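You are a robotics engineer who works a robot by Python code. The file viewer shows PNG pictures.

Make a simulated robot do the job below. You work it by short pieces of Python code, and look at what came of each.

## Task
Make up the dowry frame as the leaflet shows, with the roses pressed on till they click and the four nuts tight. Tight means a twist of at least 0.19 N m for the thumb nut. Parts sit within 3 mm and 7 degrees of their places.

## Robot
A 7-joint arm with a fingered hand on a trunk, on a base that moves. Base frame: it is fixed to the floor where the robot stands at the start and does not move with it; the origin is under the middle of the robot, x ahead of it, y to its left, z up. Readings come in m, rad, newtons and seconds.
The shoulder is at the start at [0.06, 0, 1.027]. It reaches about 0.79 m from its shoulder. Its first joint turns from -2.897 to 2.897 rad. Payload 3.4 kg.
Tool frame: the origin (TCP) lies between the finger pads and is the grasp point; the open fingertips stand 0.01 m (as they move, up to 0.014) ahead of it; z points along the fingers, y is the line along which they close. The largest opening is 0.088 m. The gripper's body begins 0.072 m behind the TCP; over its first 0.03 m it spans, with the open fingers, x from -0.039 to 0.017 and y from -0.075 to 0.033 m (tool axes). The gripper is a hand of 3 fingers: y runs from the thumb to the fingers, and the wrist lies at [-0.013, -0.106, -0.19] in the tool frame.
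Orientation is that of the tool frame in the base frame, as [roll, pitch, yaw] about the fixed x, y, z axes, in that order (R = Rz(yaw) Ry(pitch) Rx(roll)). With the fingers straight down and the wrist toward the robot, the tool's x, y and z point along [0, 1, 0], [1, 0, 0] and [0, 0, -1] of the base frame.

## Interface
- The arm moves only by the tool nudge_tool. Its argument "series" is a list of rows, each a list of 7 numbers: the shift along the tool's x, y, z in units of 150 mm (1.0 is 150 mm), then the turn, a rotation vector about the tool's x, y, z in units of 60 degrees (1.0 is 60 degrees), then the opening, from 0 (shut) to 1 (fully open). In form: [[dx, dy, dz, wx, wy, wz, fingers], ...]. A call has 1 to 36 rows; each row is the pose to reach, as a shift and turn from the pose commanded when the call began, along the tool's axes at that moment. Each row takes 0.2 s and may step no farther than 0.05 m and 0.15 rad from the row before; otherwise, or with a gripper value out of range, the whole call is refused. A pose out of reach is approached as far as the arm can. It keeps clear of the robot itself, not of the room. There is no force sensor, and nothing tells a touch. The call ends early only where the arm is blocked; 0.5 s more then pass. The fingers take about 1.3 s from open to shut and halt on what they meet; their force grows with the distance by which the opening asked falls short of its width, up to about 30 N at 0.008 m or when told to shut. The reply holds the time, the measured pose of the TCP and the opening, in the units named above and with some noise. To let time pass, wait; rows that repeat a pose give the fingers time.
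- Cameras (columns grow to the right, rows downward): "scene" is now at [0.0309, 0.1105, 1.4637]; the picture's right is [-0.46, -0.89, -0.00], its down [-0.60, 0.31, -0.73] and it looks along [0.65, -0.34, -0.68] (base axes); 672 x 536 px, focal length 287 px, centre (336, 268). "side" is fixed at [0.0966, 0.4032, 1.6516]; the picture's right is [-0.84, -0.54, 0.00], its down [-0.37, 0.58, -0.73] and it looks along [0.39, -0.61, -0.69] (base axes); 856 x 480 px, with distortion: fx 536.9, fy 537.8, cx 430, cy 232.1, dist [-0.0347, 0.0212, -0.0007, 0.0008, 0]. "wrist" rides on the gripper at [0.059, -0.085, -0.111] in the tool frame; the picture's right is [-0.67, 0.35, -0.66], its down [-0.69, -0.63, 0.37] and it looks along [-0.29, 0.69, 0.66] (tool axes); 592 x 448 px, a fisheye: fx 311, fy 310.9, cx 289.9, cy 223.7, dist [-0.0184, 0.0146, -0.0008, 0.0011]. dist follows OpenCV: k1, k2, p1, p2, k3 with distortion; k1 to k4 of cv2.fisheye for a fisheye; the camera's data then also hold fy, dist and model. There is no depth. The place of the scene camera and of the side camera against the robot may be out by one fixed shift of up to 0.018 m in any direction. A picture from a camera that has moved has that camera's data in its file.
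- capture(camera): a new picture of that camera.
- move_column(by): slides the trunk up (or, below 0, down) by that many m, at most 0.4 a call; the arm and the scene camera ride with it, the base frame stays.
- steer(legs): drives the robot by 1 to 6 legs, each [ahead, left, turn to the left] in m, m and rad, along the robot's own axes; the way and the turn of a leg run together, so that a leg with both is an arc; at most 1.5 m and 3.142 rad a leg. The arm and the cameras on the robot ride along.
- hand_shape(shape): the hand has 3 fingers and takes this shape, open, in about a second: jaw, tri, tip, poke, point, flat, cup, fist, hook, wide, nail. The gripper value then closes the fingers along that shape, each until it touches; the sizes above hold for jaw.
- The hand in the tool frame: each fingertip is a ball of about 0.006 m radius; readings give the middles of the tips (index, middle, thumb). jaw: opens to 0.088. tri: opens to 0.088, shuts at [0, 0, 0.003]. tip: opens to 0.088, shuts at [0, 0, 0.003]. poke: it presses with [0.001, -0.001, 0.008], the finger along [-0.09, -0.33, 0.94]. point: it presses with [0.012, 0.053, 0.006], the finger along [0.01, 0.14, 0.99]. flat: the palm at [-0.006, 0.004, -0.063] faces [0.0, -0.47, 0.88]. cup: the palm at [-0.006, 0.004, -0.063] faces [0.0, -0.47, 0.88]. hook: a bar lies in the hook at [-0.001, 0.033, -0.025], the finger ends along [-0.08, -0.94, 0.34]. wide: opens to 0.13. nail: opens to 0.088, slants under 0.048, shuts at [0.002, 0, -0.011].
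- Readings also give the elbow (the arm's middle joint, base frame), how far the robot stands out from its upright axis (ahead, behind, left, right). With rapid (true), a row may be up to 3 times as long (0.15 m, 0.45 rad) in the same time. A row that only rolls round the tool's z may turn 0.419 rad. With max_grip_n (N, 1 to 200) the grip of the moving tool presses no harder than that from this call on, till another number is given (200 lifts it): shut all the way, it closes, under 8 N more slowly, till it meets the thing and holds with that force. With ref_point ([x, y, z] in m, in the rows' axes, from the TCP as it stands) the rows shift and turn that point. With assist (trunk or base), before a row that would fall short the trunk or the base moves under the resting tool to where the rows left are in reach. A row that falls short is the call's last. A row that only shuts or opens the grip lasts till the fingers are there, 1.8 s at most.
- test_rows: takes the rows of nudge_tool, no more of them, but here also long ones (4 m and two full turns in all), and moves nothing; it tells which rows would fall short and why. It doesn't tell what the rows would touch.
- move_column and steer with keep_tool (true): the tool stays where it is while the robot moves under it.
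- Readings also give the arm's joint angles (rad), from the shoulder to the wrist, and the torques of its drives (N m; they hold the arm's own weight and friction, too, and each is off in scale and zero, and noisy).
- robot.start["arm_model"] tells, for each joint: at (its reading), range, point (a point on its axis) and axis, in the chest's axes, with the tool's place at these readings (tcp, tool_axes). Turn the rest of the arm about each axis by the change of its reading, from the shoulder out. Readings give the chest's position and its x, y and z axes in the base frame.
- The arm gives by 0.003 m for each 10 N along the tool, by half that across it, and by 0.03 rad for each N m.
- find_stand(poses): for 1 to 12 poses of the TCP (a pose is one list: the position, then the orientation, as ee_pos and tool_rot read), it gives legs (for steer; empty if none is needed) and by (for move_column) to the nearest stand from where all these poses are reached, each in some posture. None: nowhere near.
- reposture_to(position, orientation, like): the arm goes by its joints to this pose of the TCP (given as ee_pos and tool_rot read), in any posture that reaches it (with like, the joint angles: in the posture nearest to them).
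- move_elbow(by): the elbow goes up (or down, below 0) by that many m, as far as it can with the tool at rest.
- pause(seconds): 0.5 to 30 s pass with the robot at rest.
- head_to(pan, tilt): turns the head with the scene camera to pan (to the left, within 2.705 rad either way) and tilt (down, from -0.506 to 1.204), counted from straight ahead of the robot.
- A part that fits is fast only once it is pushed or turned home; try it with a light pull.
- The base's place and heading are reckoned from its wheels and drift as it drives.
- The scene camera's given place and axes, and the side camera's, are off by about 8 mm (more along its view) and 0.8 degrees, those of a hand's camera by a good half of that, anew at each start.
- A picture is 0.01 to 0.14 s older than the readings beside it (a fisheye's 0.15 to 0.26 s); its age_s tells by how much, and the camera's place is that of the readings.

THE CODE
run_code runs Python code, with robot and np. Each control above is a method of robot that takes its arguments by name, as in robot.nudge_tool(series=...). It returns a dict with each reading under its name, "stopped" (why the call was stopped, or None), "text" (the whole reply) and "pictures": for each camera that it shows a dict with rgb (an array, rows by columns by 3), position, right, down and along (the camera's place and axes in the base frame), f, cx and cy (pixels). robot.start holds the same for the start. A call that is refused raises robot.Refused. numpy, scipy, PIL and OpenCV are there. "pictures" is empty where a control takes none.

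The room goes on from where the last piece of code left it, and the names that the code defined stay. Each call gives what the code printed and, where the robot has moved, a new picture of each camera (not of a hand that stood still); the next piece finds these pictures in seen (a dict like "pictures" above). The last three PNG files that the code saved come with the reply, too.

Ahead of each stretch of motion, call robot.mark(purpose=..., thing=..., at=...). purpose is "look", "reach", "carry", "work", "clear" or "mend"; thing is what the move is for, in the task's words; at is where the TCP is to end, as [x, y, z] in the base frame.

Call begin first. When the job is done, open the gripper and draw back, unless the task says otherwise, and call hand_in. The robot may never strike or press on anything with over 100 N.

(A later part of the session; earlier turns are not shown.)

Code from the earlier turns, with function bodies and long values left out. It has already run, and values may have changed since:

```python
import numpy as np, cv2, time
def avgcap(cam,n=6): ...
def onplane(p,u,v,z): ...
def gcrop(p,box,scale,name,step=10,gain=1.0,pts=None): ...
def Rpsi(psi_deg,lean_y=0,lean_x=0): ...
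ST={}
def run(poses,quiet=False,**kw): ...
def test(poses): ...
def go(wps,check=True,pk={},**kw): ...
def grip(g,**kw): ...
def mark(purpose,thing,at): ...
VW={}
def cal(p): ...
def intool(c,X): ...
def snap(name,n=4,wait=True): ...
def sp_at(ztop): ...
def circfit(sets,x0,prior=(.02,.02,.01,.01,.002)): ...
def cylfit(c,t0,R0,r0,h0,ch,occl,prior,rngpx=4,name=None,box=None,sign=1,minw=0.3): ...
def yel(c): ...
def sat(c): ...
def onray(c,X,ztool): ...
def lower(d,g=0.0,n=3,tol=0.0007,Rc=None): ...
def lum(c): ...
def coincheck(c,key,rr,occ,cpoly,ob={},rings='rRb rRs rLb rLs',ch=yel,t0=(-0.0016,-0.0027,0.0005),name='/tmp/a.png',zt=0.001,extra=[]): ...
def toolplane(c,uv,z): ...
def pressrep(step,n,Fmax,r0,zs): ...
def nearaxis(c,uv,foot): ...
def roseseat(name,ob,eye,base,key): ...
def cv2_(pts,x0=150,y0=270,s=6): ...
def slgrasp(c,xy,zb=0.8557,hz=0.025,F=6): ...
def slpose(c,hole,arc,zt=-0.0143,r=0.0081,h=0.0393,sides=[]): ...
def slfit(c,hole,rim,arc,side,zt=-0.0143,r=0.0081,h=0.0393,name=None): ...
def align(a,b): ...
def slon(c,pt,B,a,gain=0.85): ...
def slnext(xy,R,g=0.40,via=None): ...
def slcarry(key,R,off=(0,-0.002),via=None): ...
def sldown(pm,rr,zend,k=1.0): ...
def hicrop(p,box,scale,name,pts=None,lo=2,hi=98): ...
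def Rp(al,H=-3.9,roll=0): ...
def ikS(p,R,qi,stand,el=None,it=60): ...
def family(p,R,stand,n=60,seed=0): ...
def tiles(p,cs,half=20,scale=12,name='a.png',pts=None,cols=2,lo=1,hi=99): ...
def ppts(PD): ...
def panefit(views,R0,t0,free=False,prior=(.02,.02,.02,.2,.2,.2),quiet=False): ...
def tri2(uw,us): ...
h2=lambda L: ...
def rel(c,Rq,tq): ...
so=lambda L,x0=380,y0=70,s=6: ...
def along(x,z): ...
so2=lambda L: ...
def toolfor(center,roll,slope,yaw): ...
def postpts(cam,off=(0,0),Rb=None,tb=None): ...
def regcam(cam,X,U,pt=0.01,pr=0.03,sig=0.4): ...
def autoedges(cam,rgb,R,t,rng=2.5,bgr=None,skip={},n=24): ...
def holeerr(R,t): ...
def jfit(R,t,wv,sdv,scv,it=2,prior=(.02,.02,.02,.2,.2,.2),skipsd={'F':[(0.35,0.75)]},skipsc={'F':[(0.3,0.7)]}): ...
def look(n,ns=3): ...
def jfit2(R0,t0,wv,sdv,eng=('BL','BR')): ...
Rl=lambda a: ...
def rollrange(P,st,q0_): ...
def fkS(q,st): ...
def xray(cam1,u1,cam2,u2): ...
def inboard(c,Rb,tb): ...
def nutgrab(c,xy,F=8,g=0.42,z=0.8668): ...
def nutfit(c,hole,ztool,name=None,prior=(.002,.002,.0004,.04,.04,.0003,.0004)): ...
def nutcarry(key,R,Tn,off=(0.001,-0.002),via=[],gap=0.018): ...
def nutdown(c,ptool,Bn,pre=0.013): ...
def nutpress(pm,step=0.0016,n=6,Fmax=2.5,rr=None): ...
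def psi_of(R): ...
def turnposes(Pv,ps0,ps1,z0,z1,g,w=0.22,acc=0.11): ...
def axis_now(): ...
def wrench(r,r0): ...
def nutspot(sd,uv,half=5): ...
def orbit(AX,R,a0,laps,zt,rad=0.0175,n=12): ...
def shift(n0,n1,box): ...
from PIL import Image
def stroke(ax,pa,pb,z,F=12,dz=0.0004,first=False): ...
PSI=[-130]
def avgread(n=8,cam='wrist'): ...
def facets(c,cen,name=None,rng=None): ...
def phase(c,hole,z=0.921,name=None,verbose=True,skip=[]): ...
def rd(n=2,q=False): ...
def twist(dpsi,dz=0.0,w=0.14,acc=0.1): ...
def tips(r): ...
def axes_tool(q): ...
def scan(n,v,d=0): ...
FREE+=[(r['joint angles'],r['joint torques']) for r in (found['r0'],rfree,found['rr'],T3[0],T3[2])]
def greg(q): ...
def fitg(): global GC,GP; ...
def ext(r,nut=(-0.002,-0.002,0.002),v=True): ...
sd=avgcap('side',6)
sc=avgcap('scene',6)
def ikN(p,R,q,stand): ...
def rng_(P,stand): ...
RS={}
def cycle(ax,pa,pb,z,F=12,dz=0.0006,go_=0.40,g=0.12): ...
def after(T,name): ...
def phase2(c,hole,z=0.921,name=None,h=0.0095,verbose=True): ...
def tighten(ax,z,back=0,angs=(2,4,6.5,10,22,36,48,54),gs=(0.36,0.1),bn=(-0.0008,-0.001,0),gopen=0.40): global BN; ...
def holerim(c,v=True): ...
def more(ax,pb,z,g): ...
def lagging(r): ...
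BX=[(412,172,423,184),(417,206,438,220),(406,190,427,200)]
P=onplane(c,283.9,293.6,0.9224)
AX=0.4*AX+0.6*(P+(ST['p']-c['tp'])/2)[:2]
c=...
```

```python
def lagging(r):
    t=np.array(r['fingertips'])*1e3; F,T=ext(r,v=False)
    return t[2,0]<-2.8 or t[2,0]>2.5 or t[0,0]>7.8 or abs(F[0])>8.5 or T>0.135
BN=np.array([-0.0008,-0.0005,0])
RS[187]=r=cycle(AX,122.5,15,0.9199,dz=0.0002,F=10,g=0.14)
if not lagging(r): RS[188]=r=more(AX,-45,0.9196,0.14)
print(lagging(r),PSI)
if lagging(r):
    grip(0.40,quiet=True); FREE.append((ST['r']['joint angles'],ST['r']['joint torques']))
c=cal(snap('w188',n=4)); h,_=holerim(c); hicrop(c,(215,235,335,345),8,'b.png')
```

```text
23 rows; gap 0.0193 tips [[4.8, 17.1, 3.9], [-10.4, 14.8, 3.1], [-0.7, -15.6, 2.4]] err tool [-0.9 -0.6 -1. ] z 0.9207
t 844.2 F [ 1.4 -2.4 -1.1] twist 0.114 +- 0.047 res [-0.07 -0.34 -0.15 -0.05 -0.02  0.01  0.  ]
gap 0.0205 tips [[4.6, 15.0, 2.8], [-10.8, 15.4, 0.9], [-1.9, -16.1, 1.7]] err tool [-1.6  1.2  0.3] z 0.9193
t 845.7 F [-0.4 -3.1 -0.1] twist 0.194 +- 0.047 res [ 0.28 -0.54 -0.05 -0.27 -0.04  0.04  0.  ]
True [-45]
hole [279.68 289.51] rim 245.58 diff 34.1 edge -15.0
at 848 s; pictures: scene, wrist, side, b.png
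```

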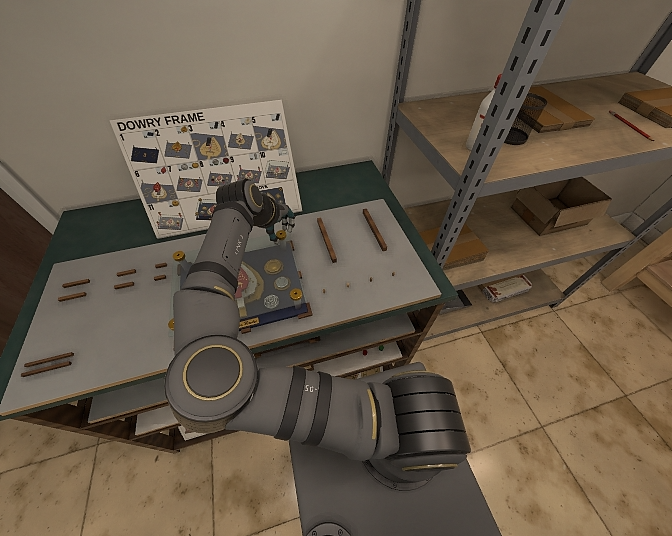

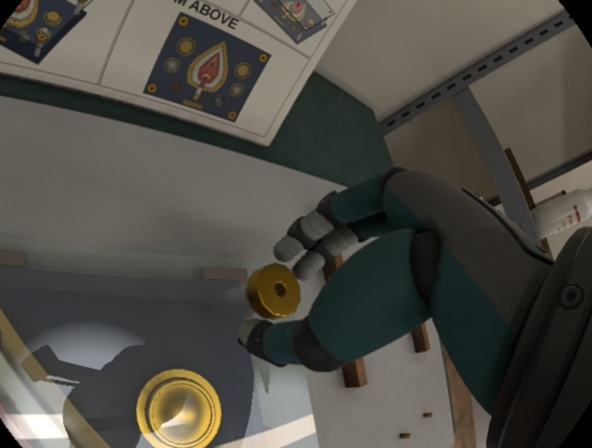

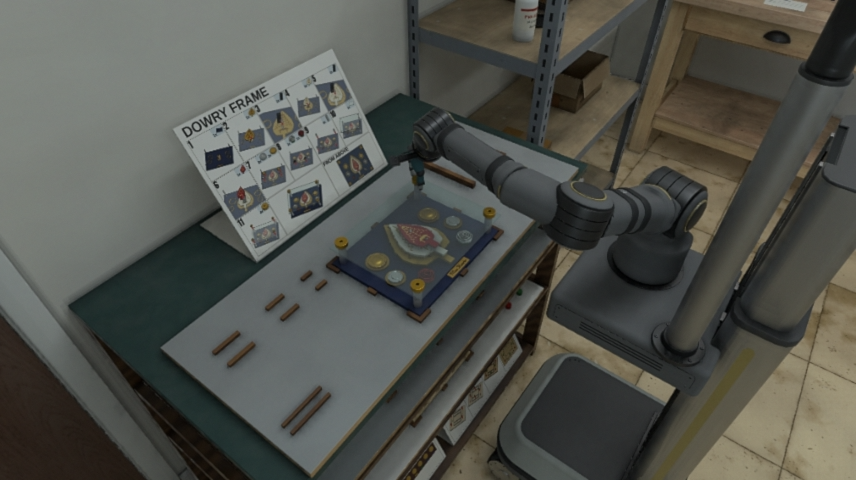

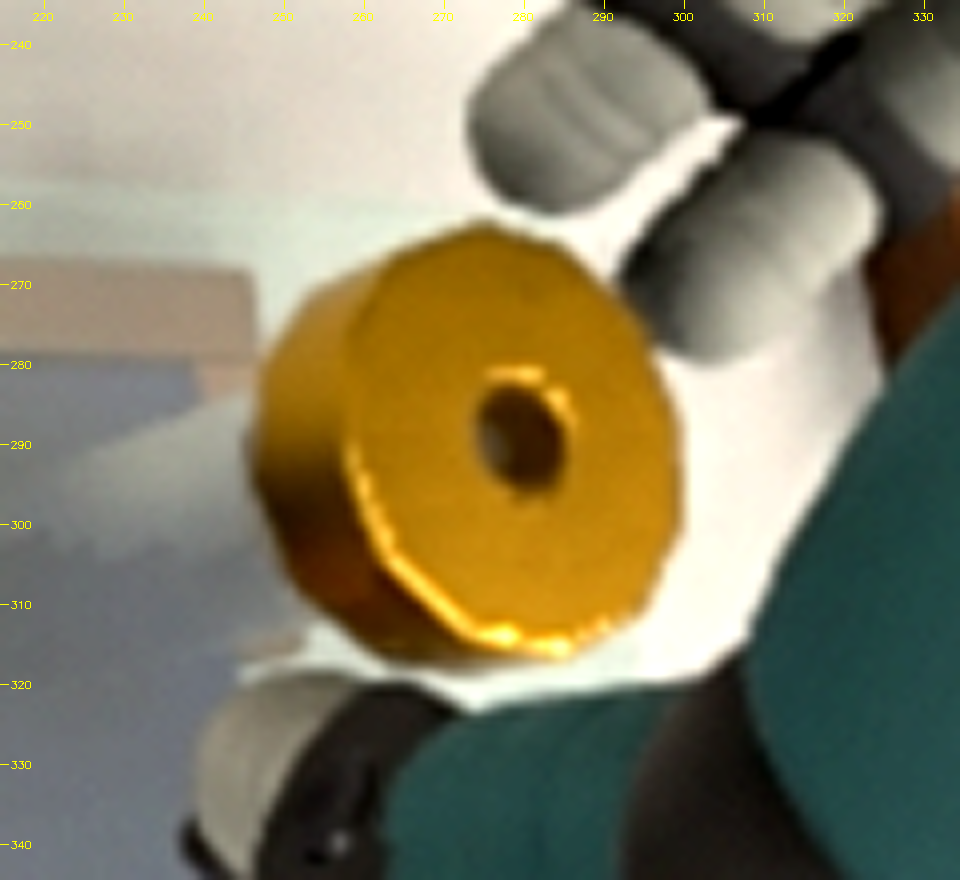

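```python
FREE.append((ST['r']['joint angles'],ST['r']['joint torques']))
phase(c,h); phase2(c,h); P=onplane(c,*h,0.921); print(np.round(intool(c,P)*1e3,1)); AX=(P+(ST['p']-c['tp'])*0.5)[:2]; print(AX)
T7=tighten(AX,0.9195,angs=(2,4,6.5,10,24,41,52,56),bn=(-0.0005,-0.0006,0)); c=after(T7,'w189')
h,_=holerim(c); phase(c,h,name='b.png'); phase2(c,h)
```

```text
corner at 29.5 n 92 cost 0.316 0.856 r [12.96  0.05  0.14]
corner at 29.0 n 216 cost 1.667 2.653 [12.9  0.2 -0.  12.9  0.3 -0.6]
[-0.4 -1.1 -1.4]
[ 0.61433603 -0.36891045]
held t 847.5 849.7 851.1 gap 0.0157 tips [[3.7, 12.8, 2.2], [-8.9, 8.3, 0.1], [-5.9, -12.9, 1.0]] err tool [-4.7  0.8 -0.3] deg [-0.13  0.08  0.06] z 0.9198
 tau1 [4.0, 12.76, -7.62, -1.4, -1.76, -1.94, 0.38] 
 tau2 [-0.2, 12.24, -4.93, -1.34, -0.49, -0.01, 0.01]
rms [0.131 0.152 0.115 0.162 0.036 0.038 0.018]
nut in tool [ 4.2 -1.4  2.8]
t 849.7 F [-9.7 -4.5  1.7] twist -0.039 +- 0.045 res [ 0.38 -0.16  0.03 -0.21  0.01  0.03 -0.  ]
t 851.1 F [ 0.1 -0.2 -0.3] twist -0.023 +- 0.045 res [-0.12  0.09 -0.03  0.09  0.   -0.01 -0.  ]
t 851.6 F [ 0.  -0.  -0.1] twist 0.003 +- 0.045 res [ 0.02 -0.    0.06 -0.02 -0.01  0.    0.  ]
hole [274.06 290.97] rim 239.96 diff 34.1 edge -10.4
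corner at 24.5 n 92 cost 0.208 0.864 r [12.64 -0.19  0.26]
corner at 26.0 n 207 cost 1.245 2.097 [13.  -0.2  0.3 12.7 -0.3 -0.3]
at 852 s; pictures: scene, wrist, side, a.png, b.png
```

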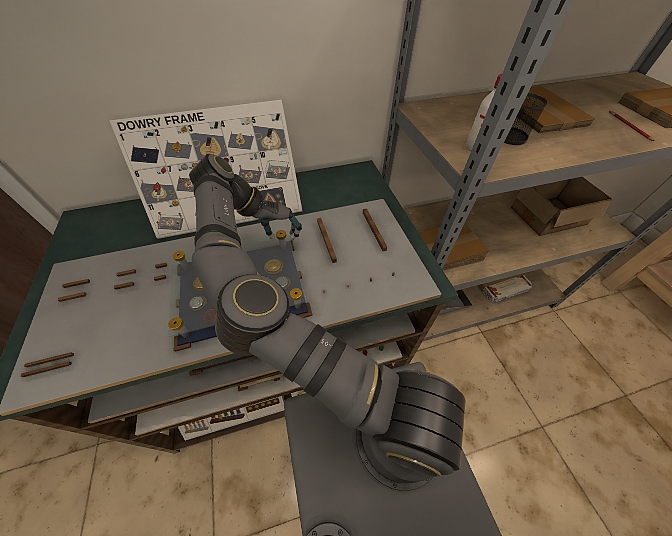

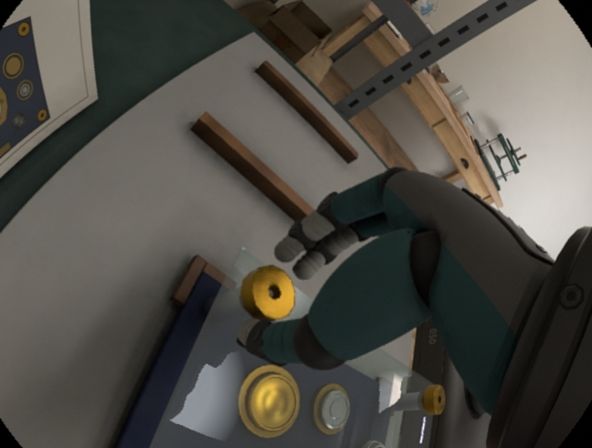

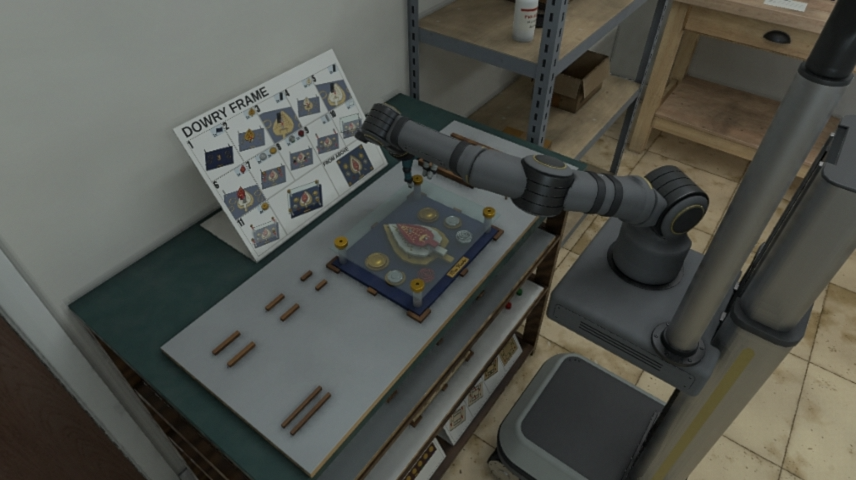

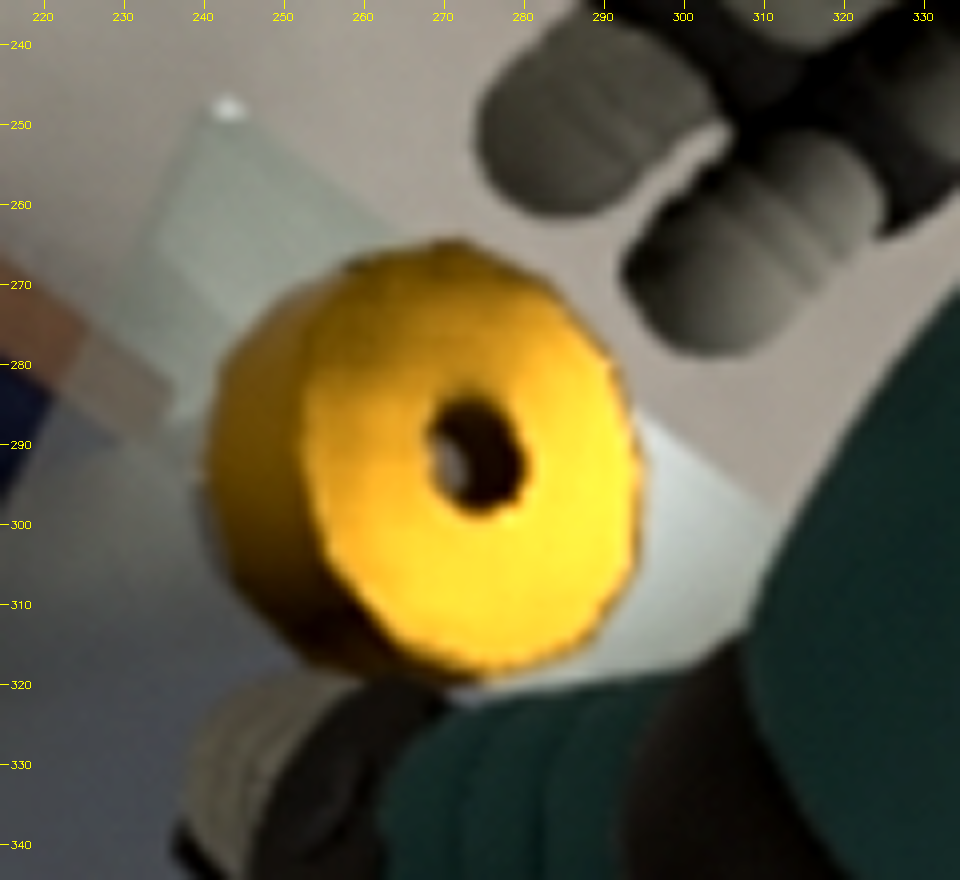

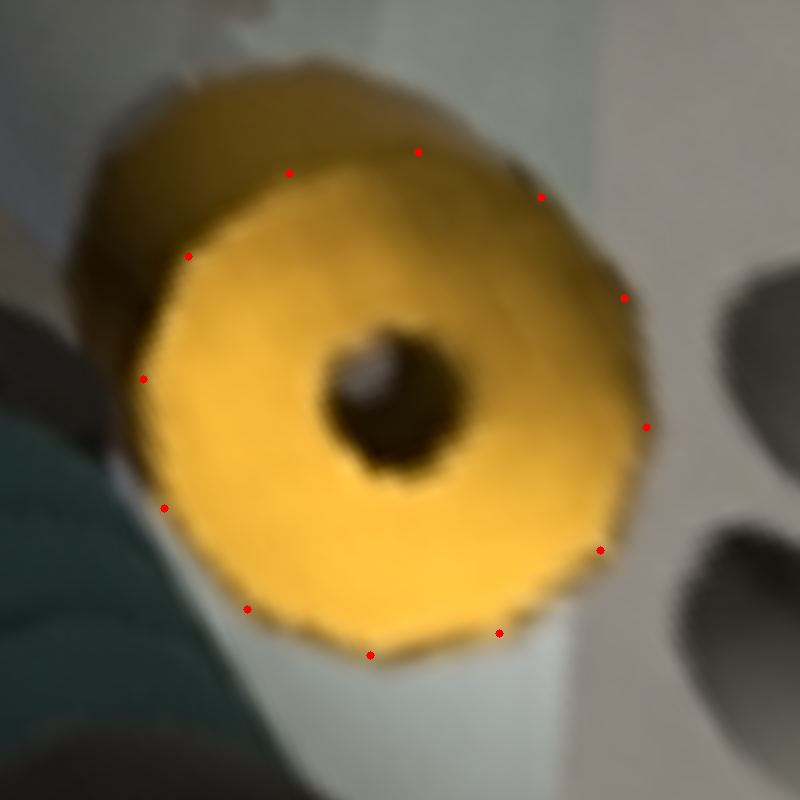

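```python
P=onplane(c,*h,0.921); A2=(P+(ST['p']-c['tp'])*0.5)[:2]; print(np.round(intool(c,P)*1e3,1),A2,AX); AX=0.7*A2+0.3*AX
T8=tighten(AX,0.9195,back=62,angs=(2,4,6.5,10,24,40,50,54),bn=(-0.0020,-0.0006,0)); c=after(T8,'w190')
h,_=holerim(c); phase(c,h,name='b.png'); phase2(c,h)
```

```text
[ 1.5 -3.5 -0.8] [ 0.61480664 -0.36827039] [ 0.61433603 -0.36891045]
held t 851.6 854.8 856.2 gap 0.0146 tips [[7.4, 12.7, 3.2], [-9.5, 8.4, -0.4], [-6.7, -13.3, 0.7]] err tool [-4.3  1.8  0.3] deg [-0.22 -0.22  0.25] z 0.9192
 tau1 [2.34, 12.27, -7.48, -2.13, -1.04, -2.28, 0.51] 
 tau2 [-0.2, 12.07, -5.26, -1.54, -0.49, -0.11, 0.02]
rms [0.127 0.155 0.111 0.158 0.035 0.038 0.018]
nut in tool [ 2.3 -2.4  2.2]
t 854.8 F [-10.5  -3.    0.6] twist 0.111 +- 0.045 res [-0.2  -0.05 -0.1   0.09 -0.   -0.01  0.  ]
t 856.2 F [-0.1 -0.1  0. ] twist -0.017 +- 0.045 res [-0.09  0.22  0.04  0.1   0.01 -0.01 -0.  ]
t 856.7 F [-0.1 -0.  -0.1] twist 0.011 +- 0.045 res [-0.03 -0.05 -0.01 -0.01 -0.    0.    0.  ]
hole [277.64 292.83] rim 241.74 diff 35.9 edge -13.2
corner at 15.5 n 93 cost 0.162 0.834 r [12.54 -0.24  0.08]
corner at 14.0 n 203 cost 1.622 2.336 [13.6  0.4  1.  13.  -0.5 -0.4]
at 857 s; pictures: scene, wrist, side, a.png, b.png
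```

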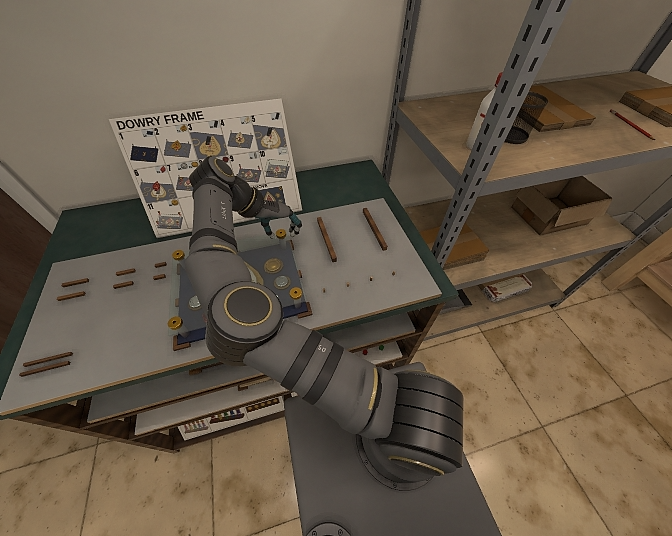

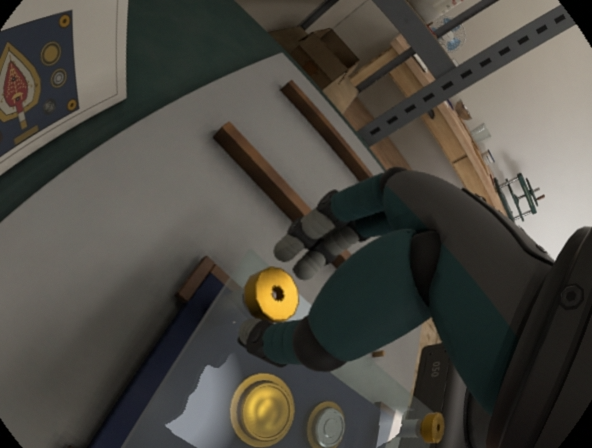

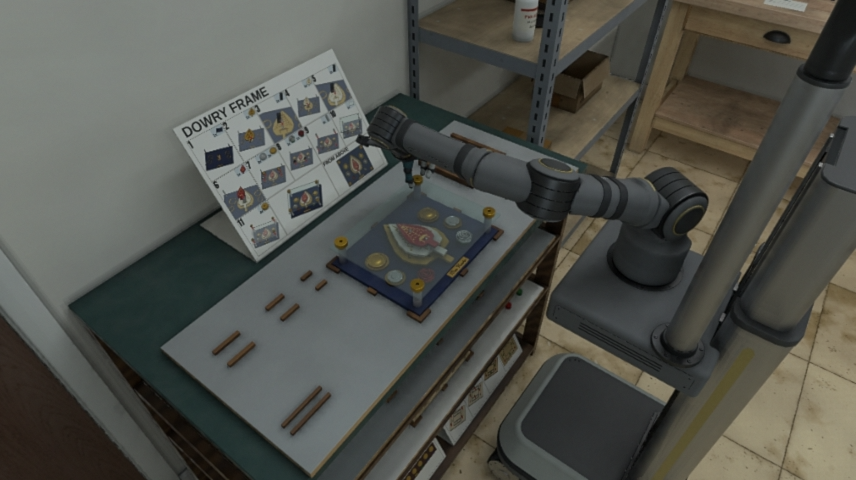

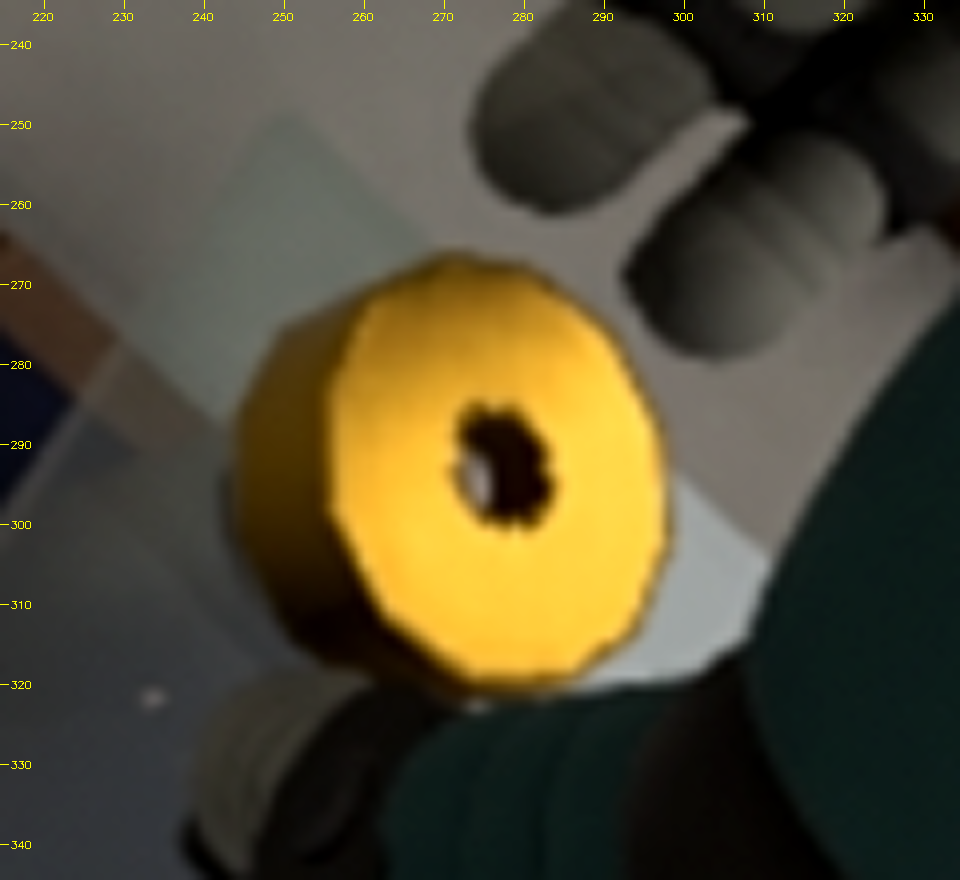

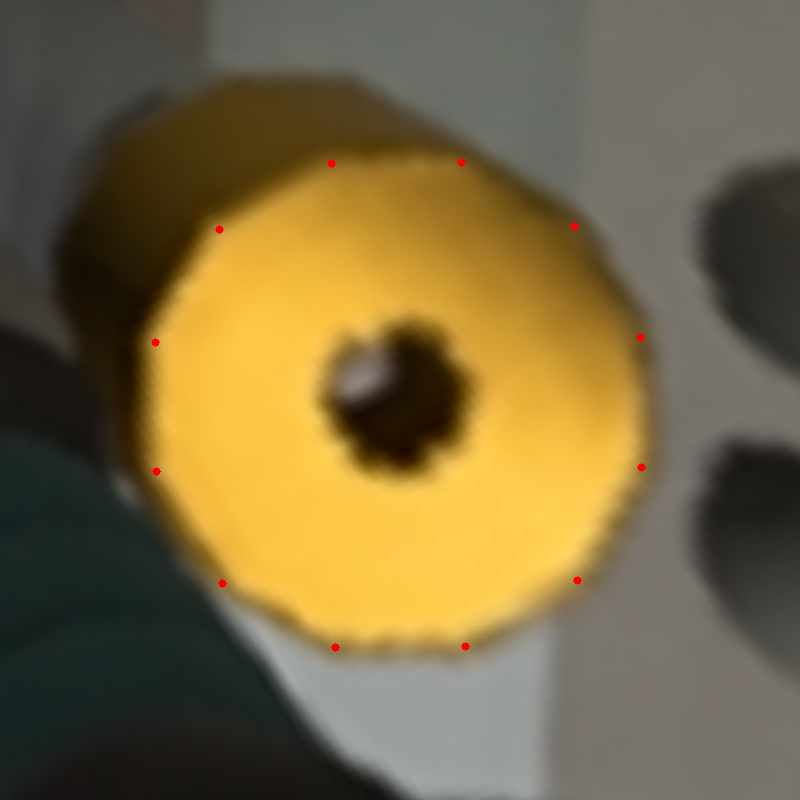

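```python
AX=np.array([0.6152,-0.3680]); BN=np.array([-0.0028,-0.0004,0])
ps=turnposes(AX,PSI[0],-42,ST['pc'][2],0.9195,0.40,w=0.38,acc=0.16)+turnposes(AX,-42,-46,0.9195,0.9195,0.40,w=0.1,acc=0.1); mark('work','thumb nut',ps[-1][0])
assert test(ps); run(ps); PSI[0]=-46; c=cal(snap('w191')); h,_=holerim(c); Pt=intool(c,onplane(c,*h,0.921)); print(np.round(Pt*1e3,1)); phase(c,h); hicrop(c,(215,235,335,345),8,'a.png')
```

```text
7 rows: every row is in reach
fingertips at the last pose, as now bent (base frame): [[0.637, -0.381, 0.917], [0.626, -0.392, 0.917], [0.6, -0.35, 0.918]]
t 858.5 stop None p [0.6183, -0.3674, 0.9194] err mm [ 0.8 -1.1 -0.1] deg [-0.01  0.15  0.23] gap 0.0363 tips [[0.0051, 0.0229, 0.0033], [-0.01, 0.0234, 0.0031], [-0.0001, -0.0256, 0.0017]]
   q [1.833, -0.976, 1.817, 1.604, 0.52, 0.836, 0.778] tau [0.21, 8.58, -5.79, -3.09, -0.25, -0.31, 0.05] base [0.0633, -0.4489, -0.09] chest z 1.0199
hole [281.95 290.39] rim 247.85 diff 34.1 edge -10.7
[-1.7 -0.6 -1.3]
corner at 16.5 n 93 cost 0.35 0.897 r [12.91 -0.05  0.2 ]
at 859 s; pictures: scene, wrist, side, a.png
```

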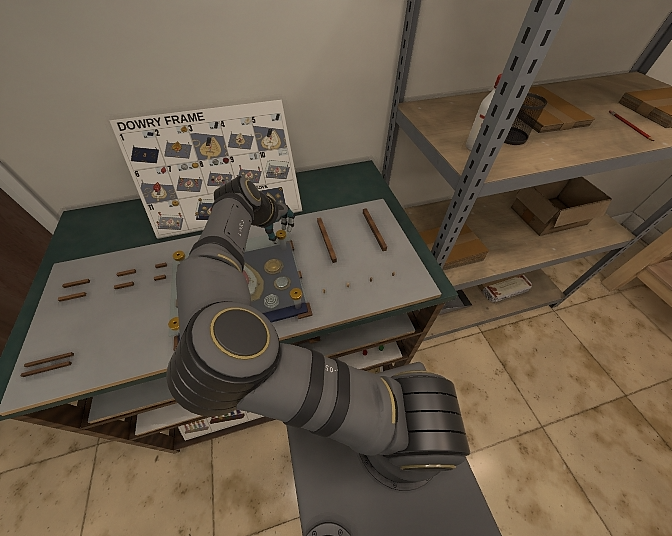

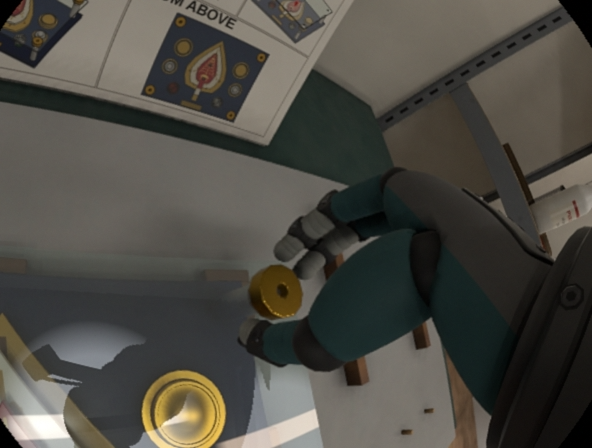

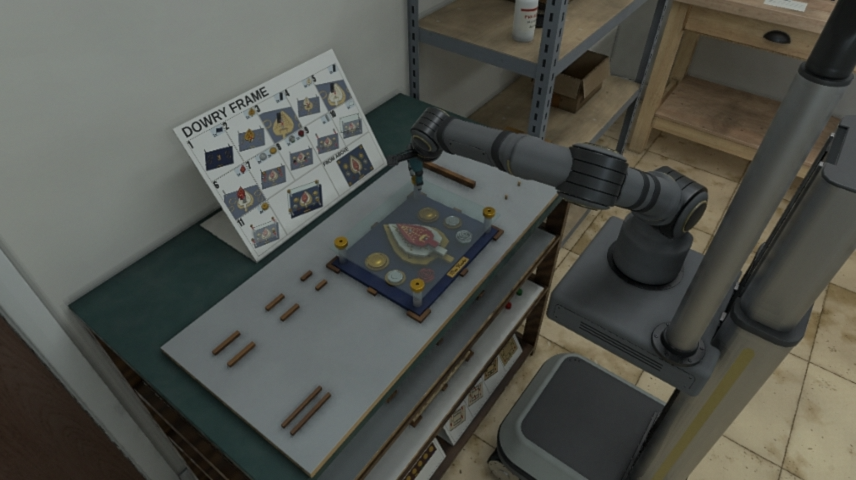

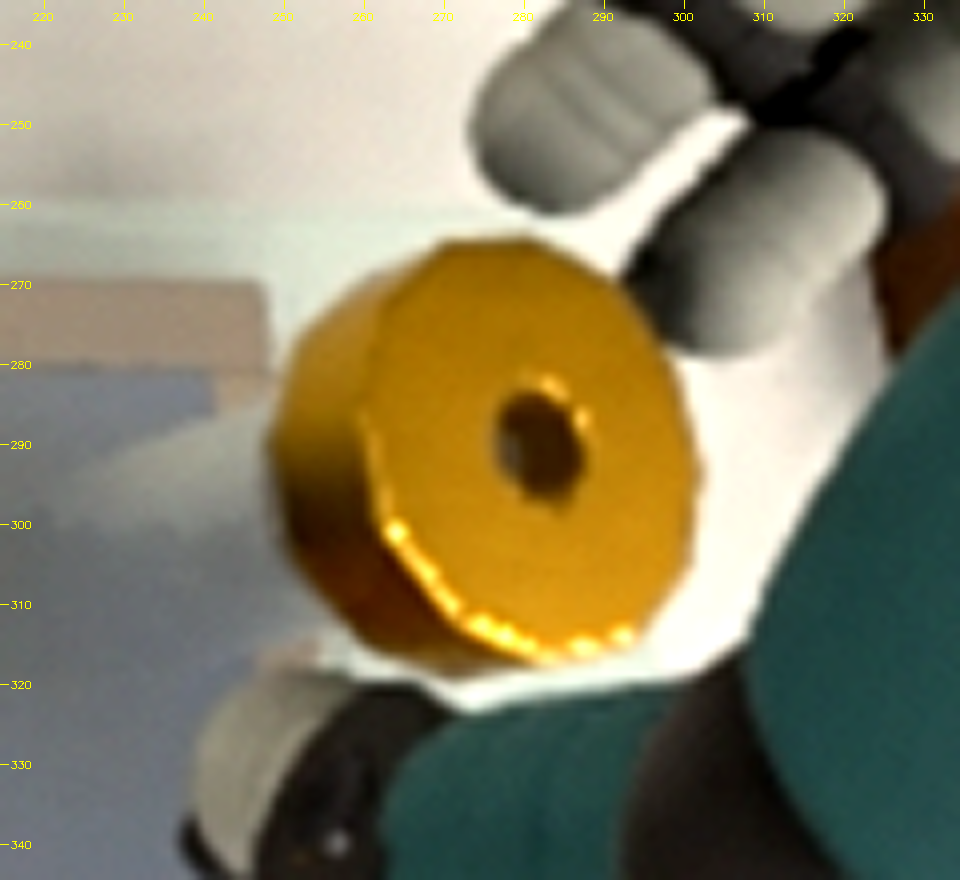

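```python
T9=tighten(AX,0.9195,angs=(1.5,3,5,8,22,37,46,49),bn=(-0.0032,-0.0004,0)); c=after(T9,'w192')
h,_=holerim(c); phase(c,h,name='b.png'); phase2(c,h)
```

```text
held t 859.0 861.4 862.9 gap 0.0153 tips [[7.5, 10.2, 1.3], [-8.9, 15.9, 3.4], [-5.1, -16.0, 1.3]] err tool [ 0.7 -0.9 -0.4] deg [ 0.2  -0.13  0.36] z 0.9199
 tau1 [2.57, 11.04, -5.71, 0.71, -1.55, 1.1, 0.13] 
 tau2 [-0.15, 12.16, -5.13, -1.54, -0.49, -0.05, 0.03]
rms [0.124 0.152 0.108 0.154 0.034 0.037 0.017]
nut in tool [-3.9  0.5  2.9]
t 861.4 F [ 4.3 -5.6 -0.2] twist 0.252 +- 0.045 res [ 0.31 -0.22  0.04 -0.21 -0.    0.03  0.  ]
t 862.9 F [-0.   0.   0.1] twist 0.001 +- 0.045 res [ 0.01  0.05  0.04  0.01 -0.   -0.   -0.  ]
t 863.4 F [-0.1 -0.1 -0.2] twist 0.010 +- 0.045 res [-0.02  0.    0.02  0.   -0.   -0.    0.  ]
hole [284.61 295.3 ] rim 248.61 diff 36.0 edge -14.2
corner at 13.0 n 93 cost 0.285 0.883 r [12.54 -0.15 -0.27]
corner at 11.0 n 197 cost 1.767 2.63 [13.3  0.4  0.1 13.  -0.3 -0.4]
at 863 s; pictures: scene, wrist, side, a.png, b.png
```

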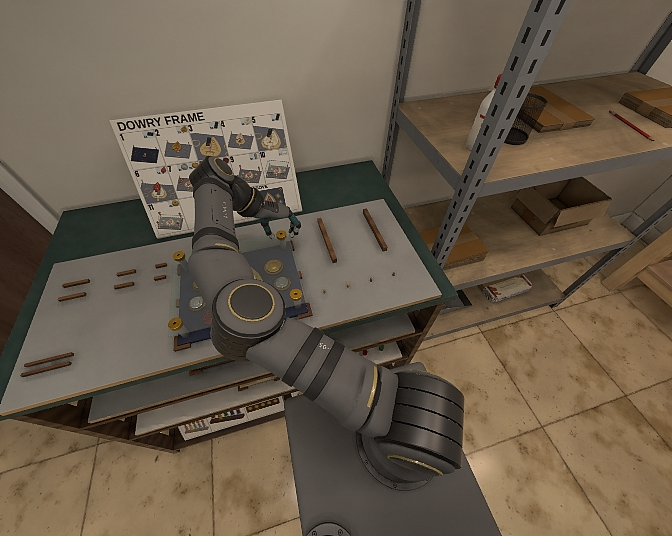

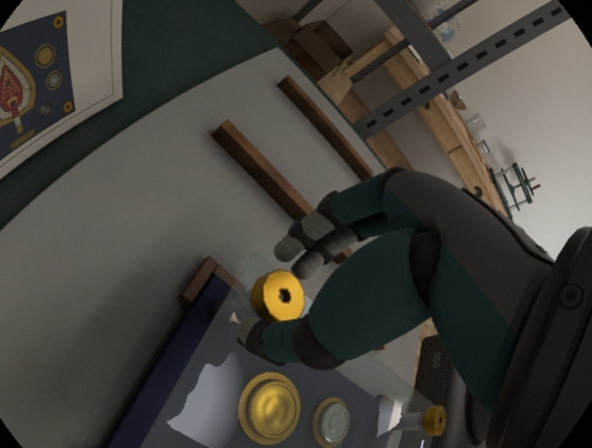

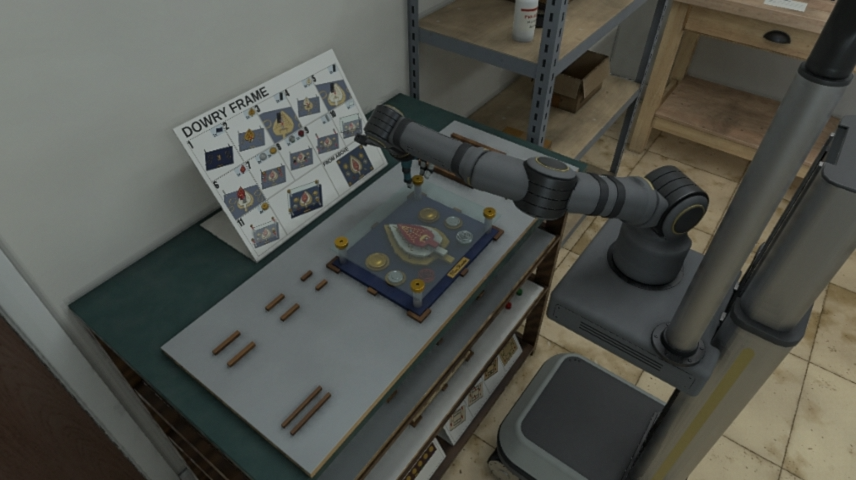

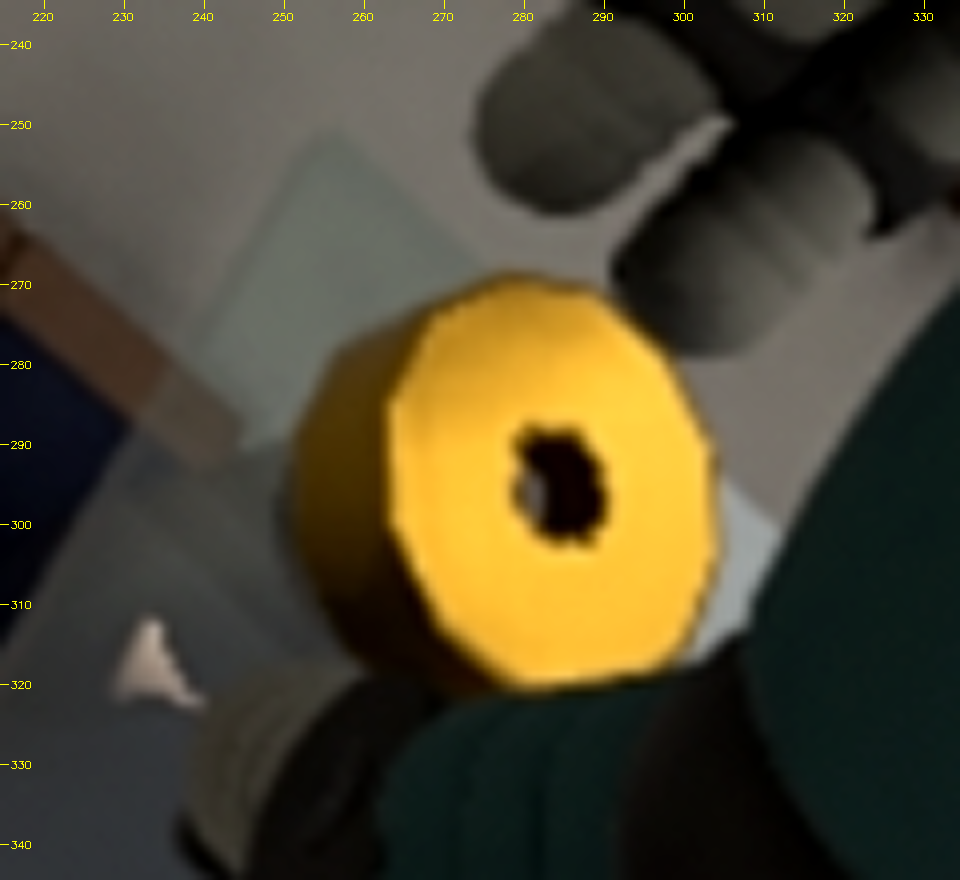

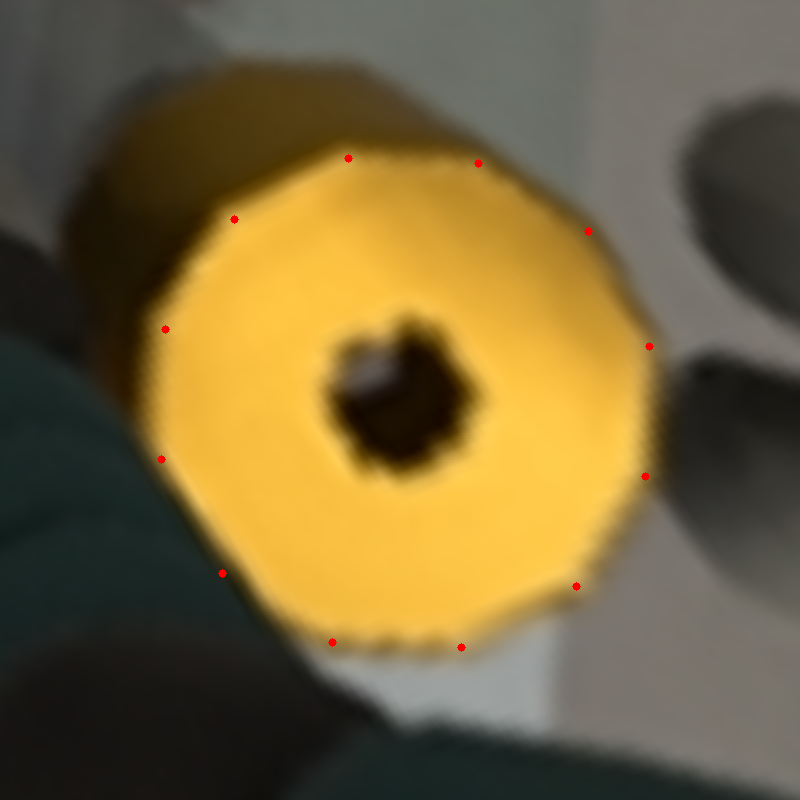

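```python
T10=tighten(AX,0.9195,back=55,angs=(2,4,6,9,25,43,56,61),bn=(-0.0035,-0.0002,0)); c=after(T10,'w193')
h,_=holerim(c); phase(c,h,name='b.png'); phase2(c,h)
```

```text
SLIPPED t 863.4 866.6 868.3 gap 0.0091 tips [[3.5, 8.4, 1.9], [-8.9, 12.2, 3.4], [8.0, 3.1, -3.6]] err tool [ 2.9  5.3 -2.6] deg [-0.35 -0.11  0.17] z 0.9221
 tau1 [-5.18, 12.18, -1.03, -2.68, 1.42, 1.79, -0.26] 
 tau2 [0.0, 12.24, -4.45, -1.81, -0.46, 0.04, 0.04]
rms [0.123 0.152 0.109 0.153 0.033 0.037 0.017]
nut in tool [-6.4 -5.5  5.1]
t 866.6 F [ 9.   7.6 -2.1] twist 0.113 +- 0.044 res [-0.02  0.38  0.42  0.06 -0.02 -0.01  0.  ]
t 868.3 F [ 0.   0.2 -0.1] twist 0.020 +- 0.045 res [ 0.21 -0.21  0.06 -0.17 -0.01  0.02  0.  ]
t 868.8 F [-0.  -0.  -0.1] twist 0.001 +- 0.045 res [-0.01  0.02  0.04  0.   -0.   -0.    0.  ]
hole [269.94 304.89] rim 236.64 diff 33.3 edge -3.0
corner at 13.5 n 83 cost 0.288 0.77 r [12.63  0.24  0.22]
corner at 11.0 n 190 cost 1.937 2.494 [13.1  0.6  0.4 13.  -0.2 -0. ]
at 869 s; pictures: scene, wrist, side, a.png, b.png
```

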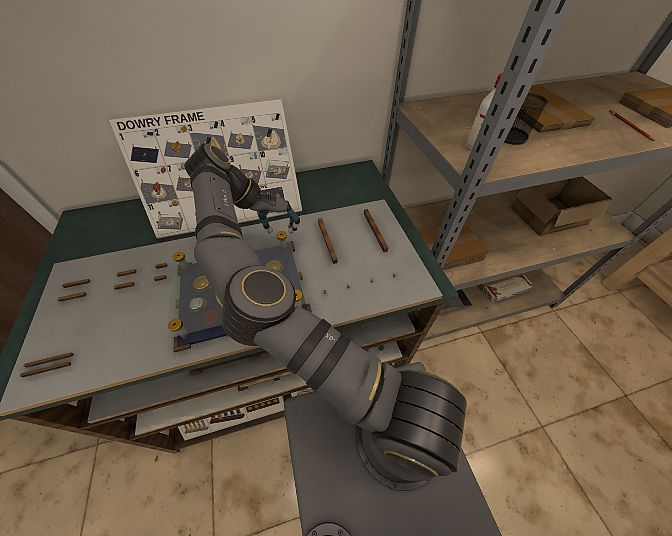

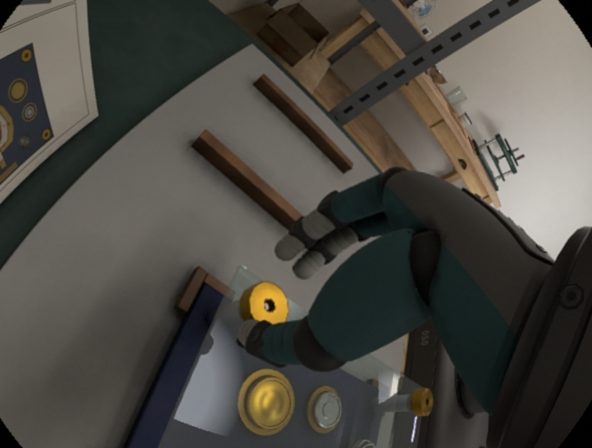

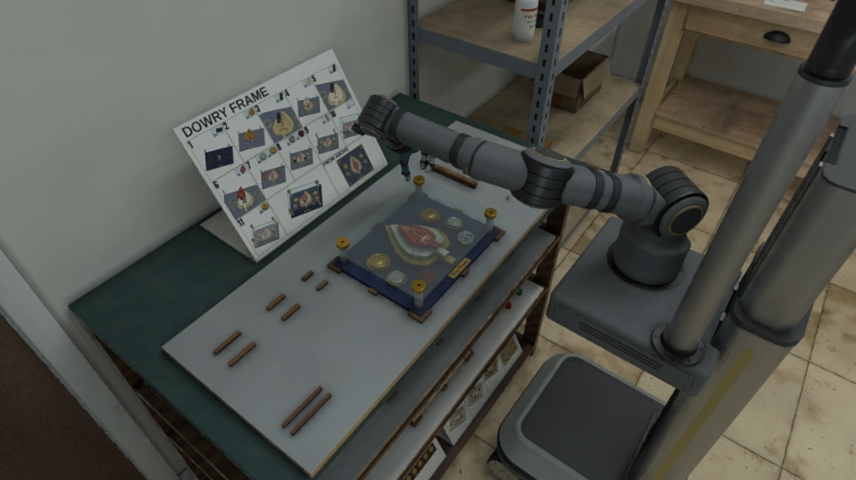

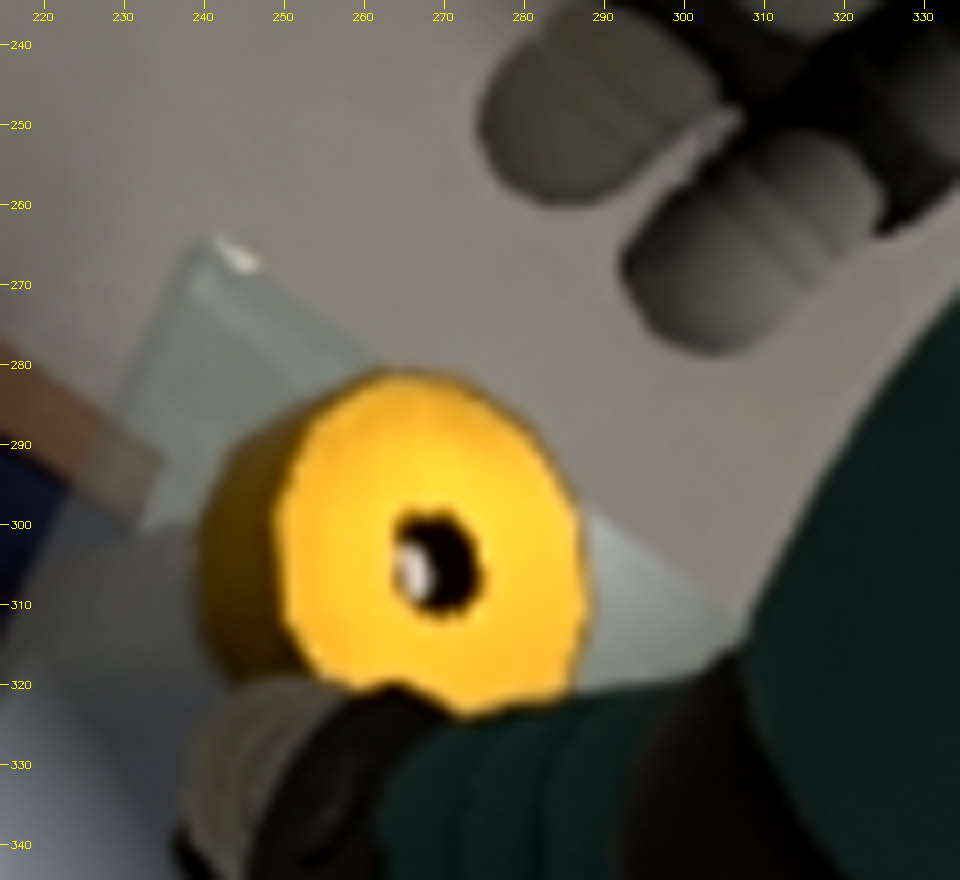

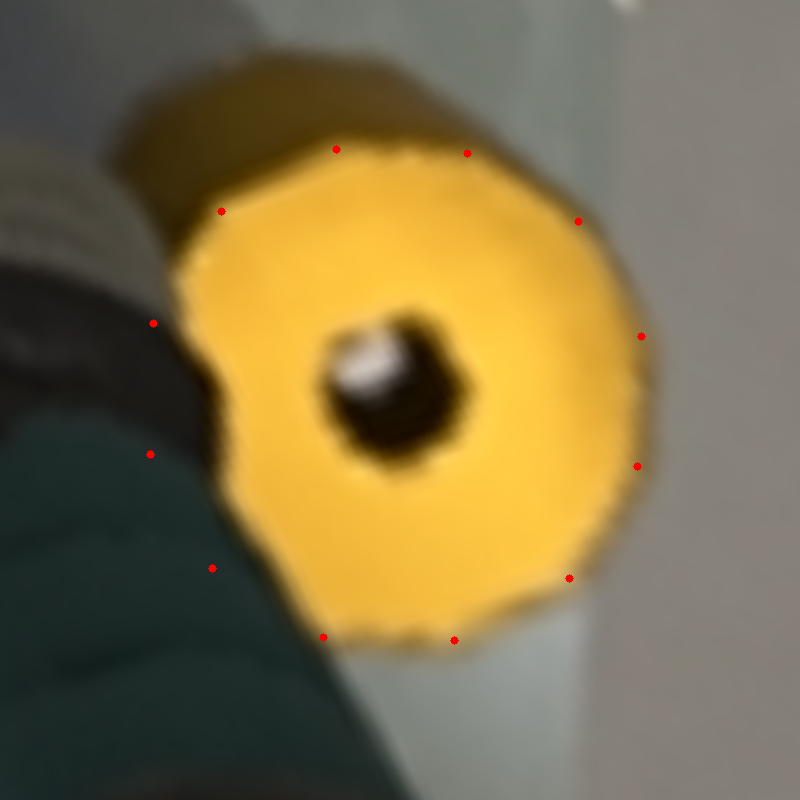

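```python
p0=ST['pc'].copy(); tgt=np.array([0.40,-0.30,1.04]); mark('clear','thumb nut',tgt)
go([(p0+[-0.005,0,0.04],ST['Rc'],0.55),(tgt,Rpsi(0),1.0)],pk=dict(blend=0.03))
c=cal(snap('w194',n=8)); sd=avgcap('side',10); VW['sd194']=sd; sc=avgcap('scene',10); VW['sc194']=sc
Image.fromarray(np.clip(c['f32']*1.5,0,255).astype(np.uint8)).resize((1184,896),Image.BICUBIC).save('a.png')
gcrop(sd,(315,160,515,330),6,'b.png',20,1.9); gcrop(sc,(100,90,330,360),4,'c.png',20,1.4)
for b in [(405,304,428,320),(228,330,256,366),(450,132,470,146),(150,338,175,354),(295,462,318,476),(190,120,260,200)]: print(b,np.round(shift('sd146','sd194',b),2))
```

```text
NOT RUN: would fall short: row 11, 12, 13, 14, 15, 16, 17 (row 11: the arm would meet the robot's body; short by 0.017 m and 0.122 rad; another posture of the arm reaches the last pose; with assist the robot looks for a place from which the rows are in reach)
fingertips at the last pose, as now bent (base frame): [[0.424, -0.297, 1.036], [0.424, -0.312, 1.037], [0.375, -0.302, 1.038]]
Traceback (most recent call last):
  File "code322", line 2, in <module>
    go([(p0+[-0.005,0,0.04],ST['Rc'],0.55),(tgt,Rpsi(0),1.0)],pk=dict(blend=0.03))
    ~~^^^^^^^^^^^^^^^^^^^^^^^^^^^^^^^^^^^^^^^^^^^^^^^^^^^^^^^^^^^^^^^^^^^^^^^^^^^^
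  File "code11", line 63, in go
    if not t.startswith('every row'): print('NOT RUN:',t); raise RuntimeError('reach')
                                                           ^^^^^^^^^^^^^^^^^^^^^^^^^^^
RuntimeError: reach
at 869 s; pictures: scene, wrist, side
```

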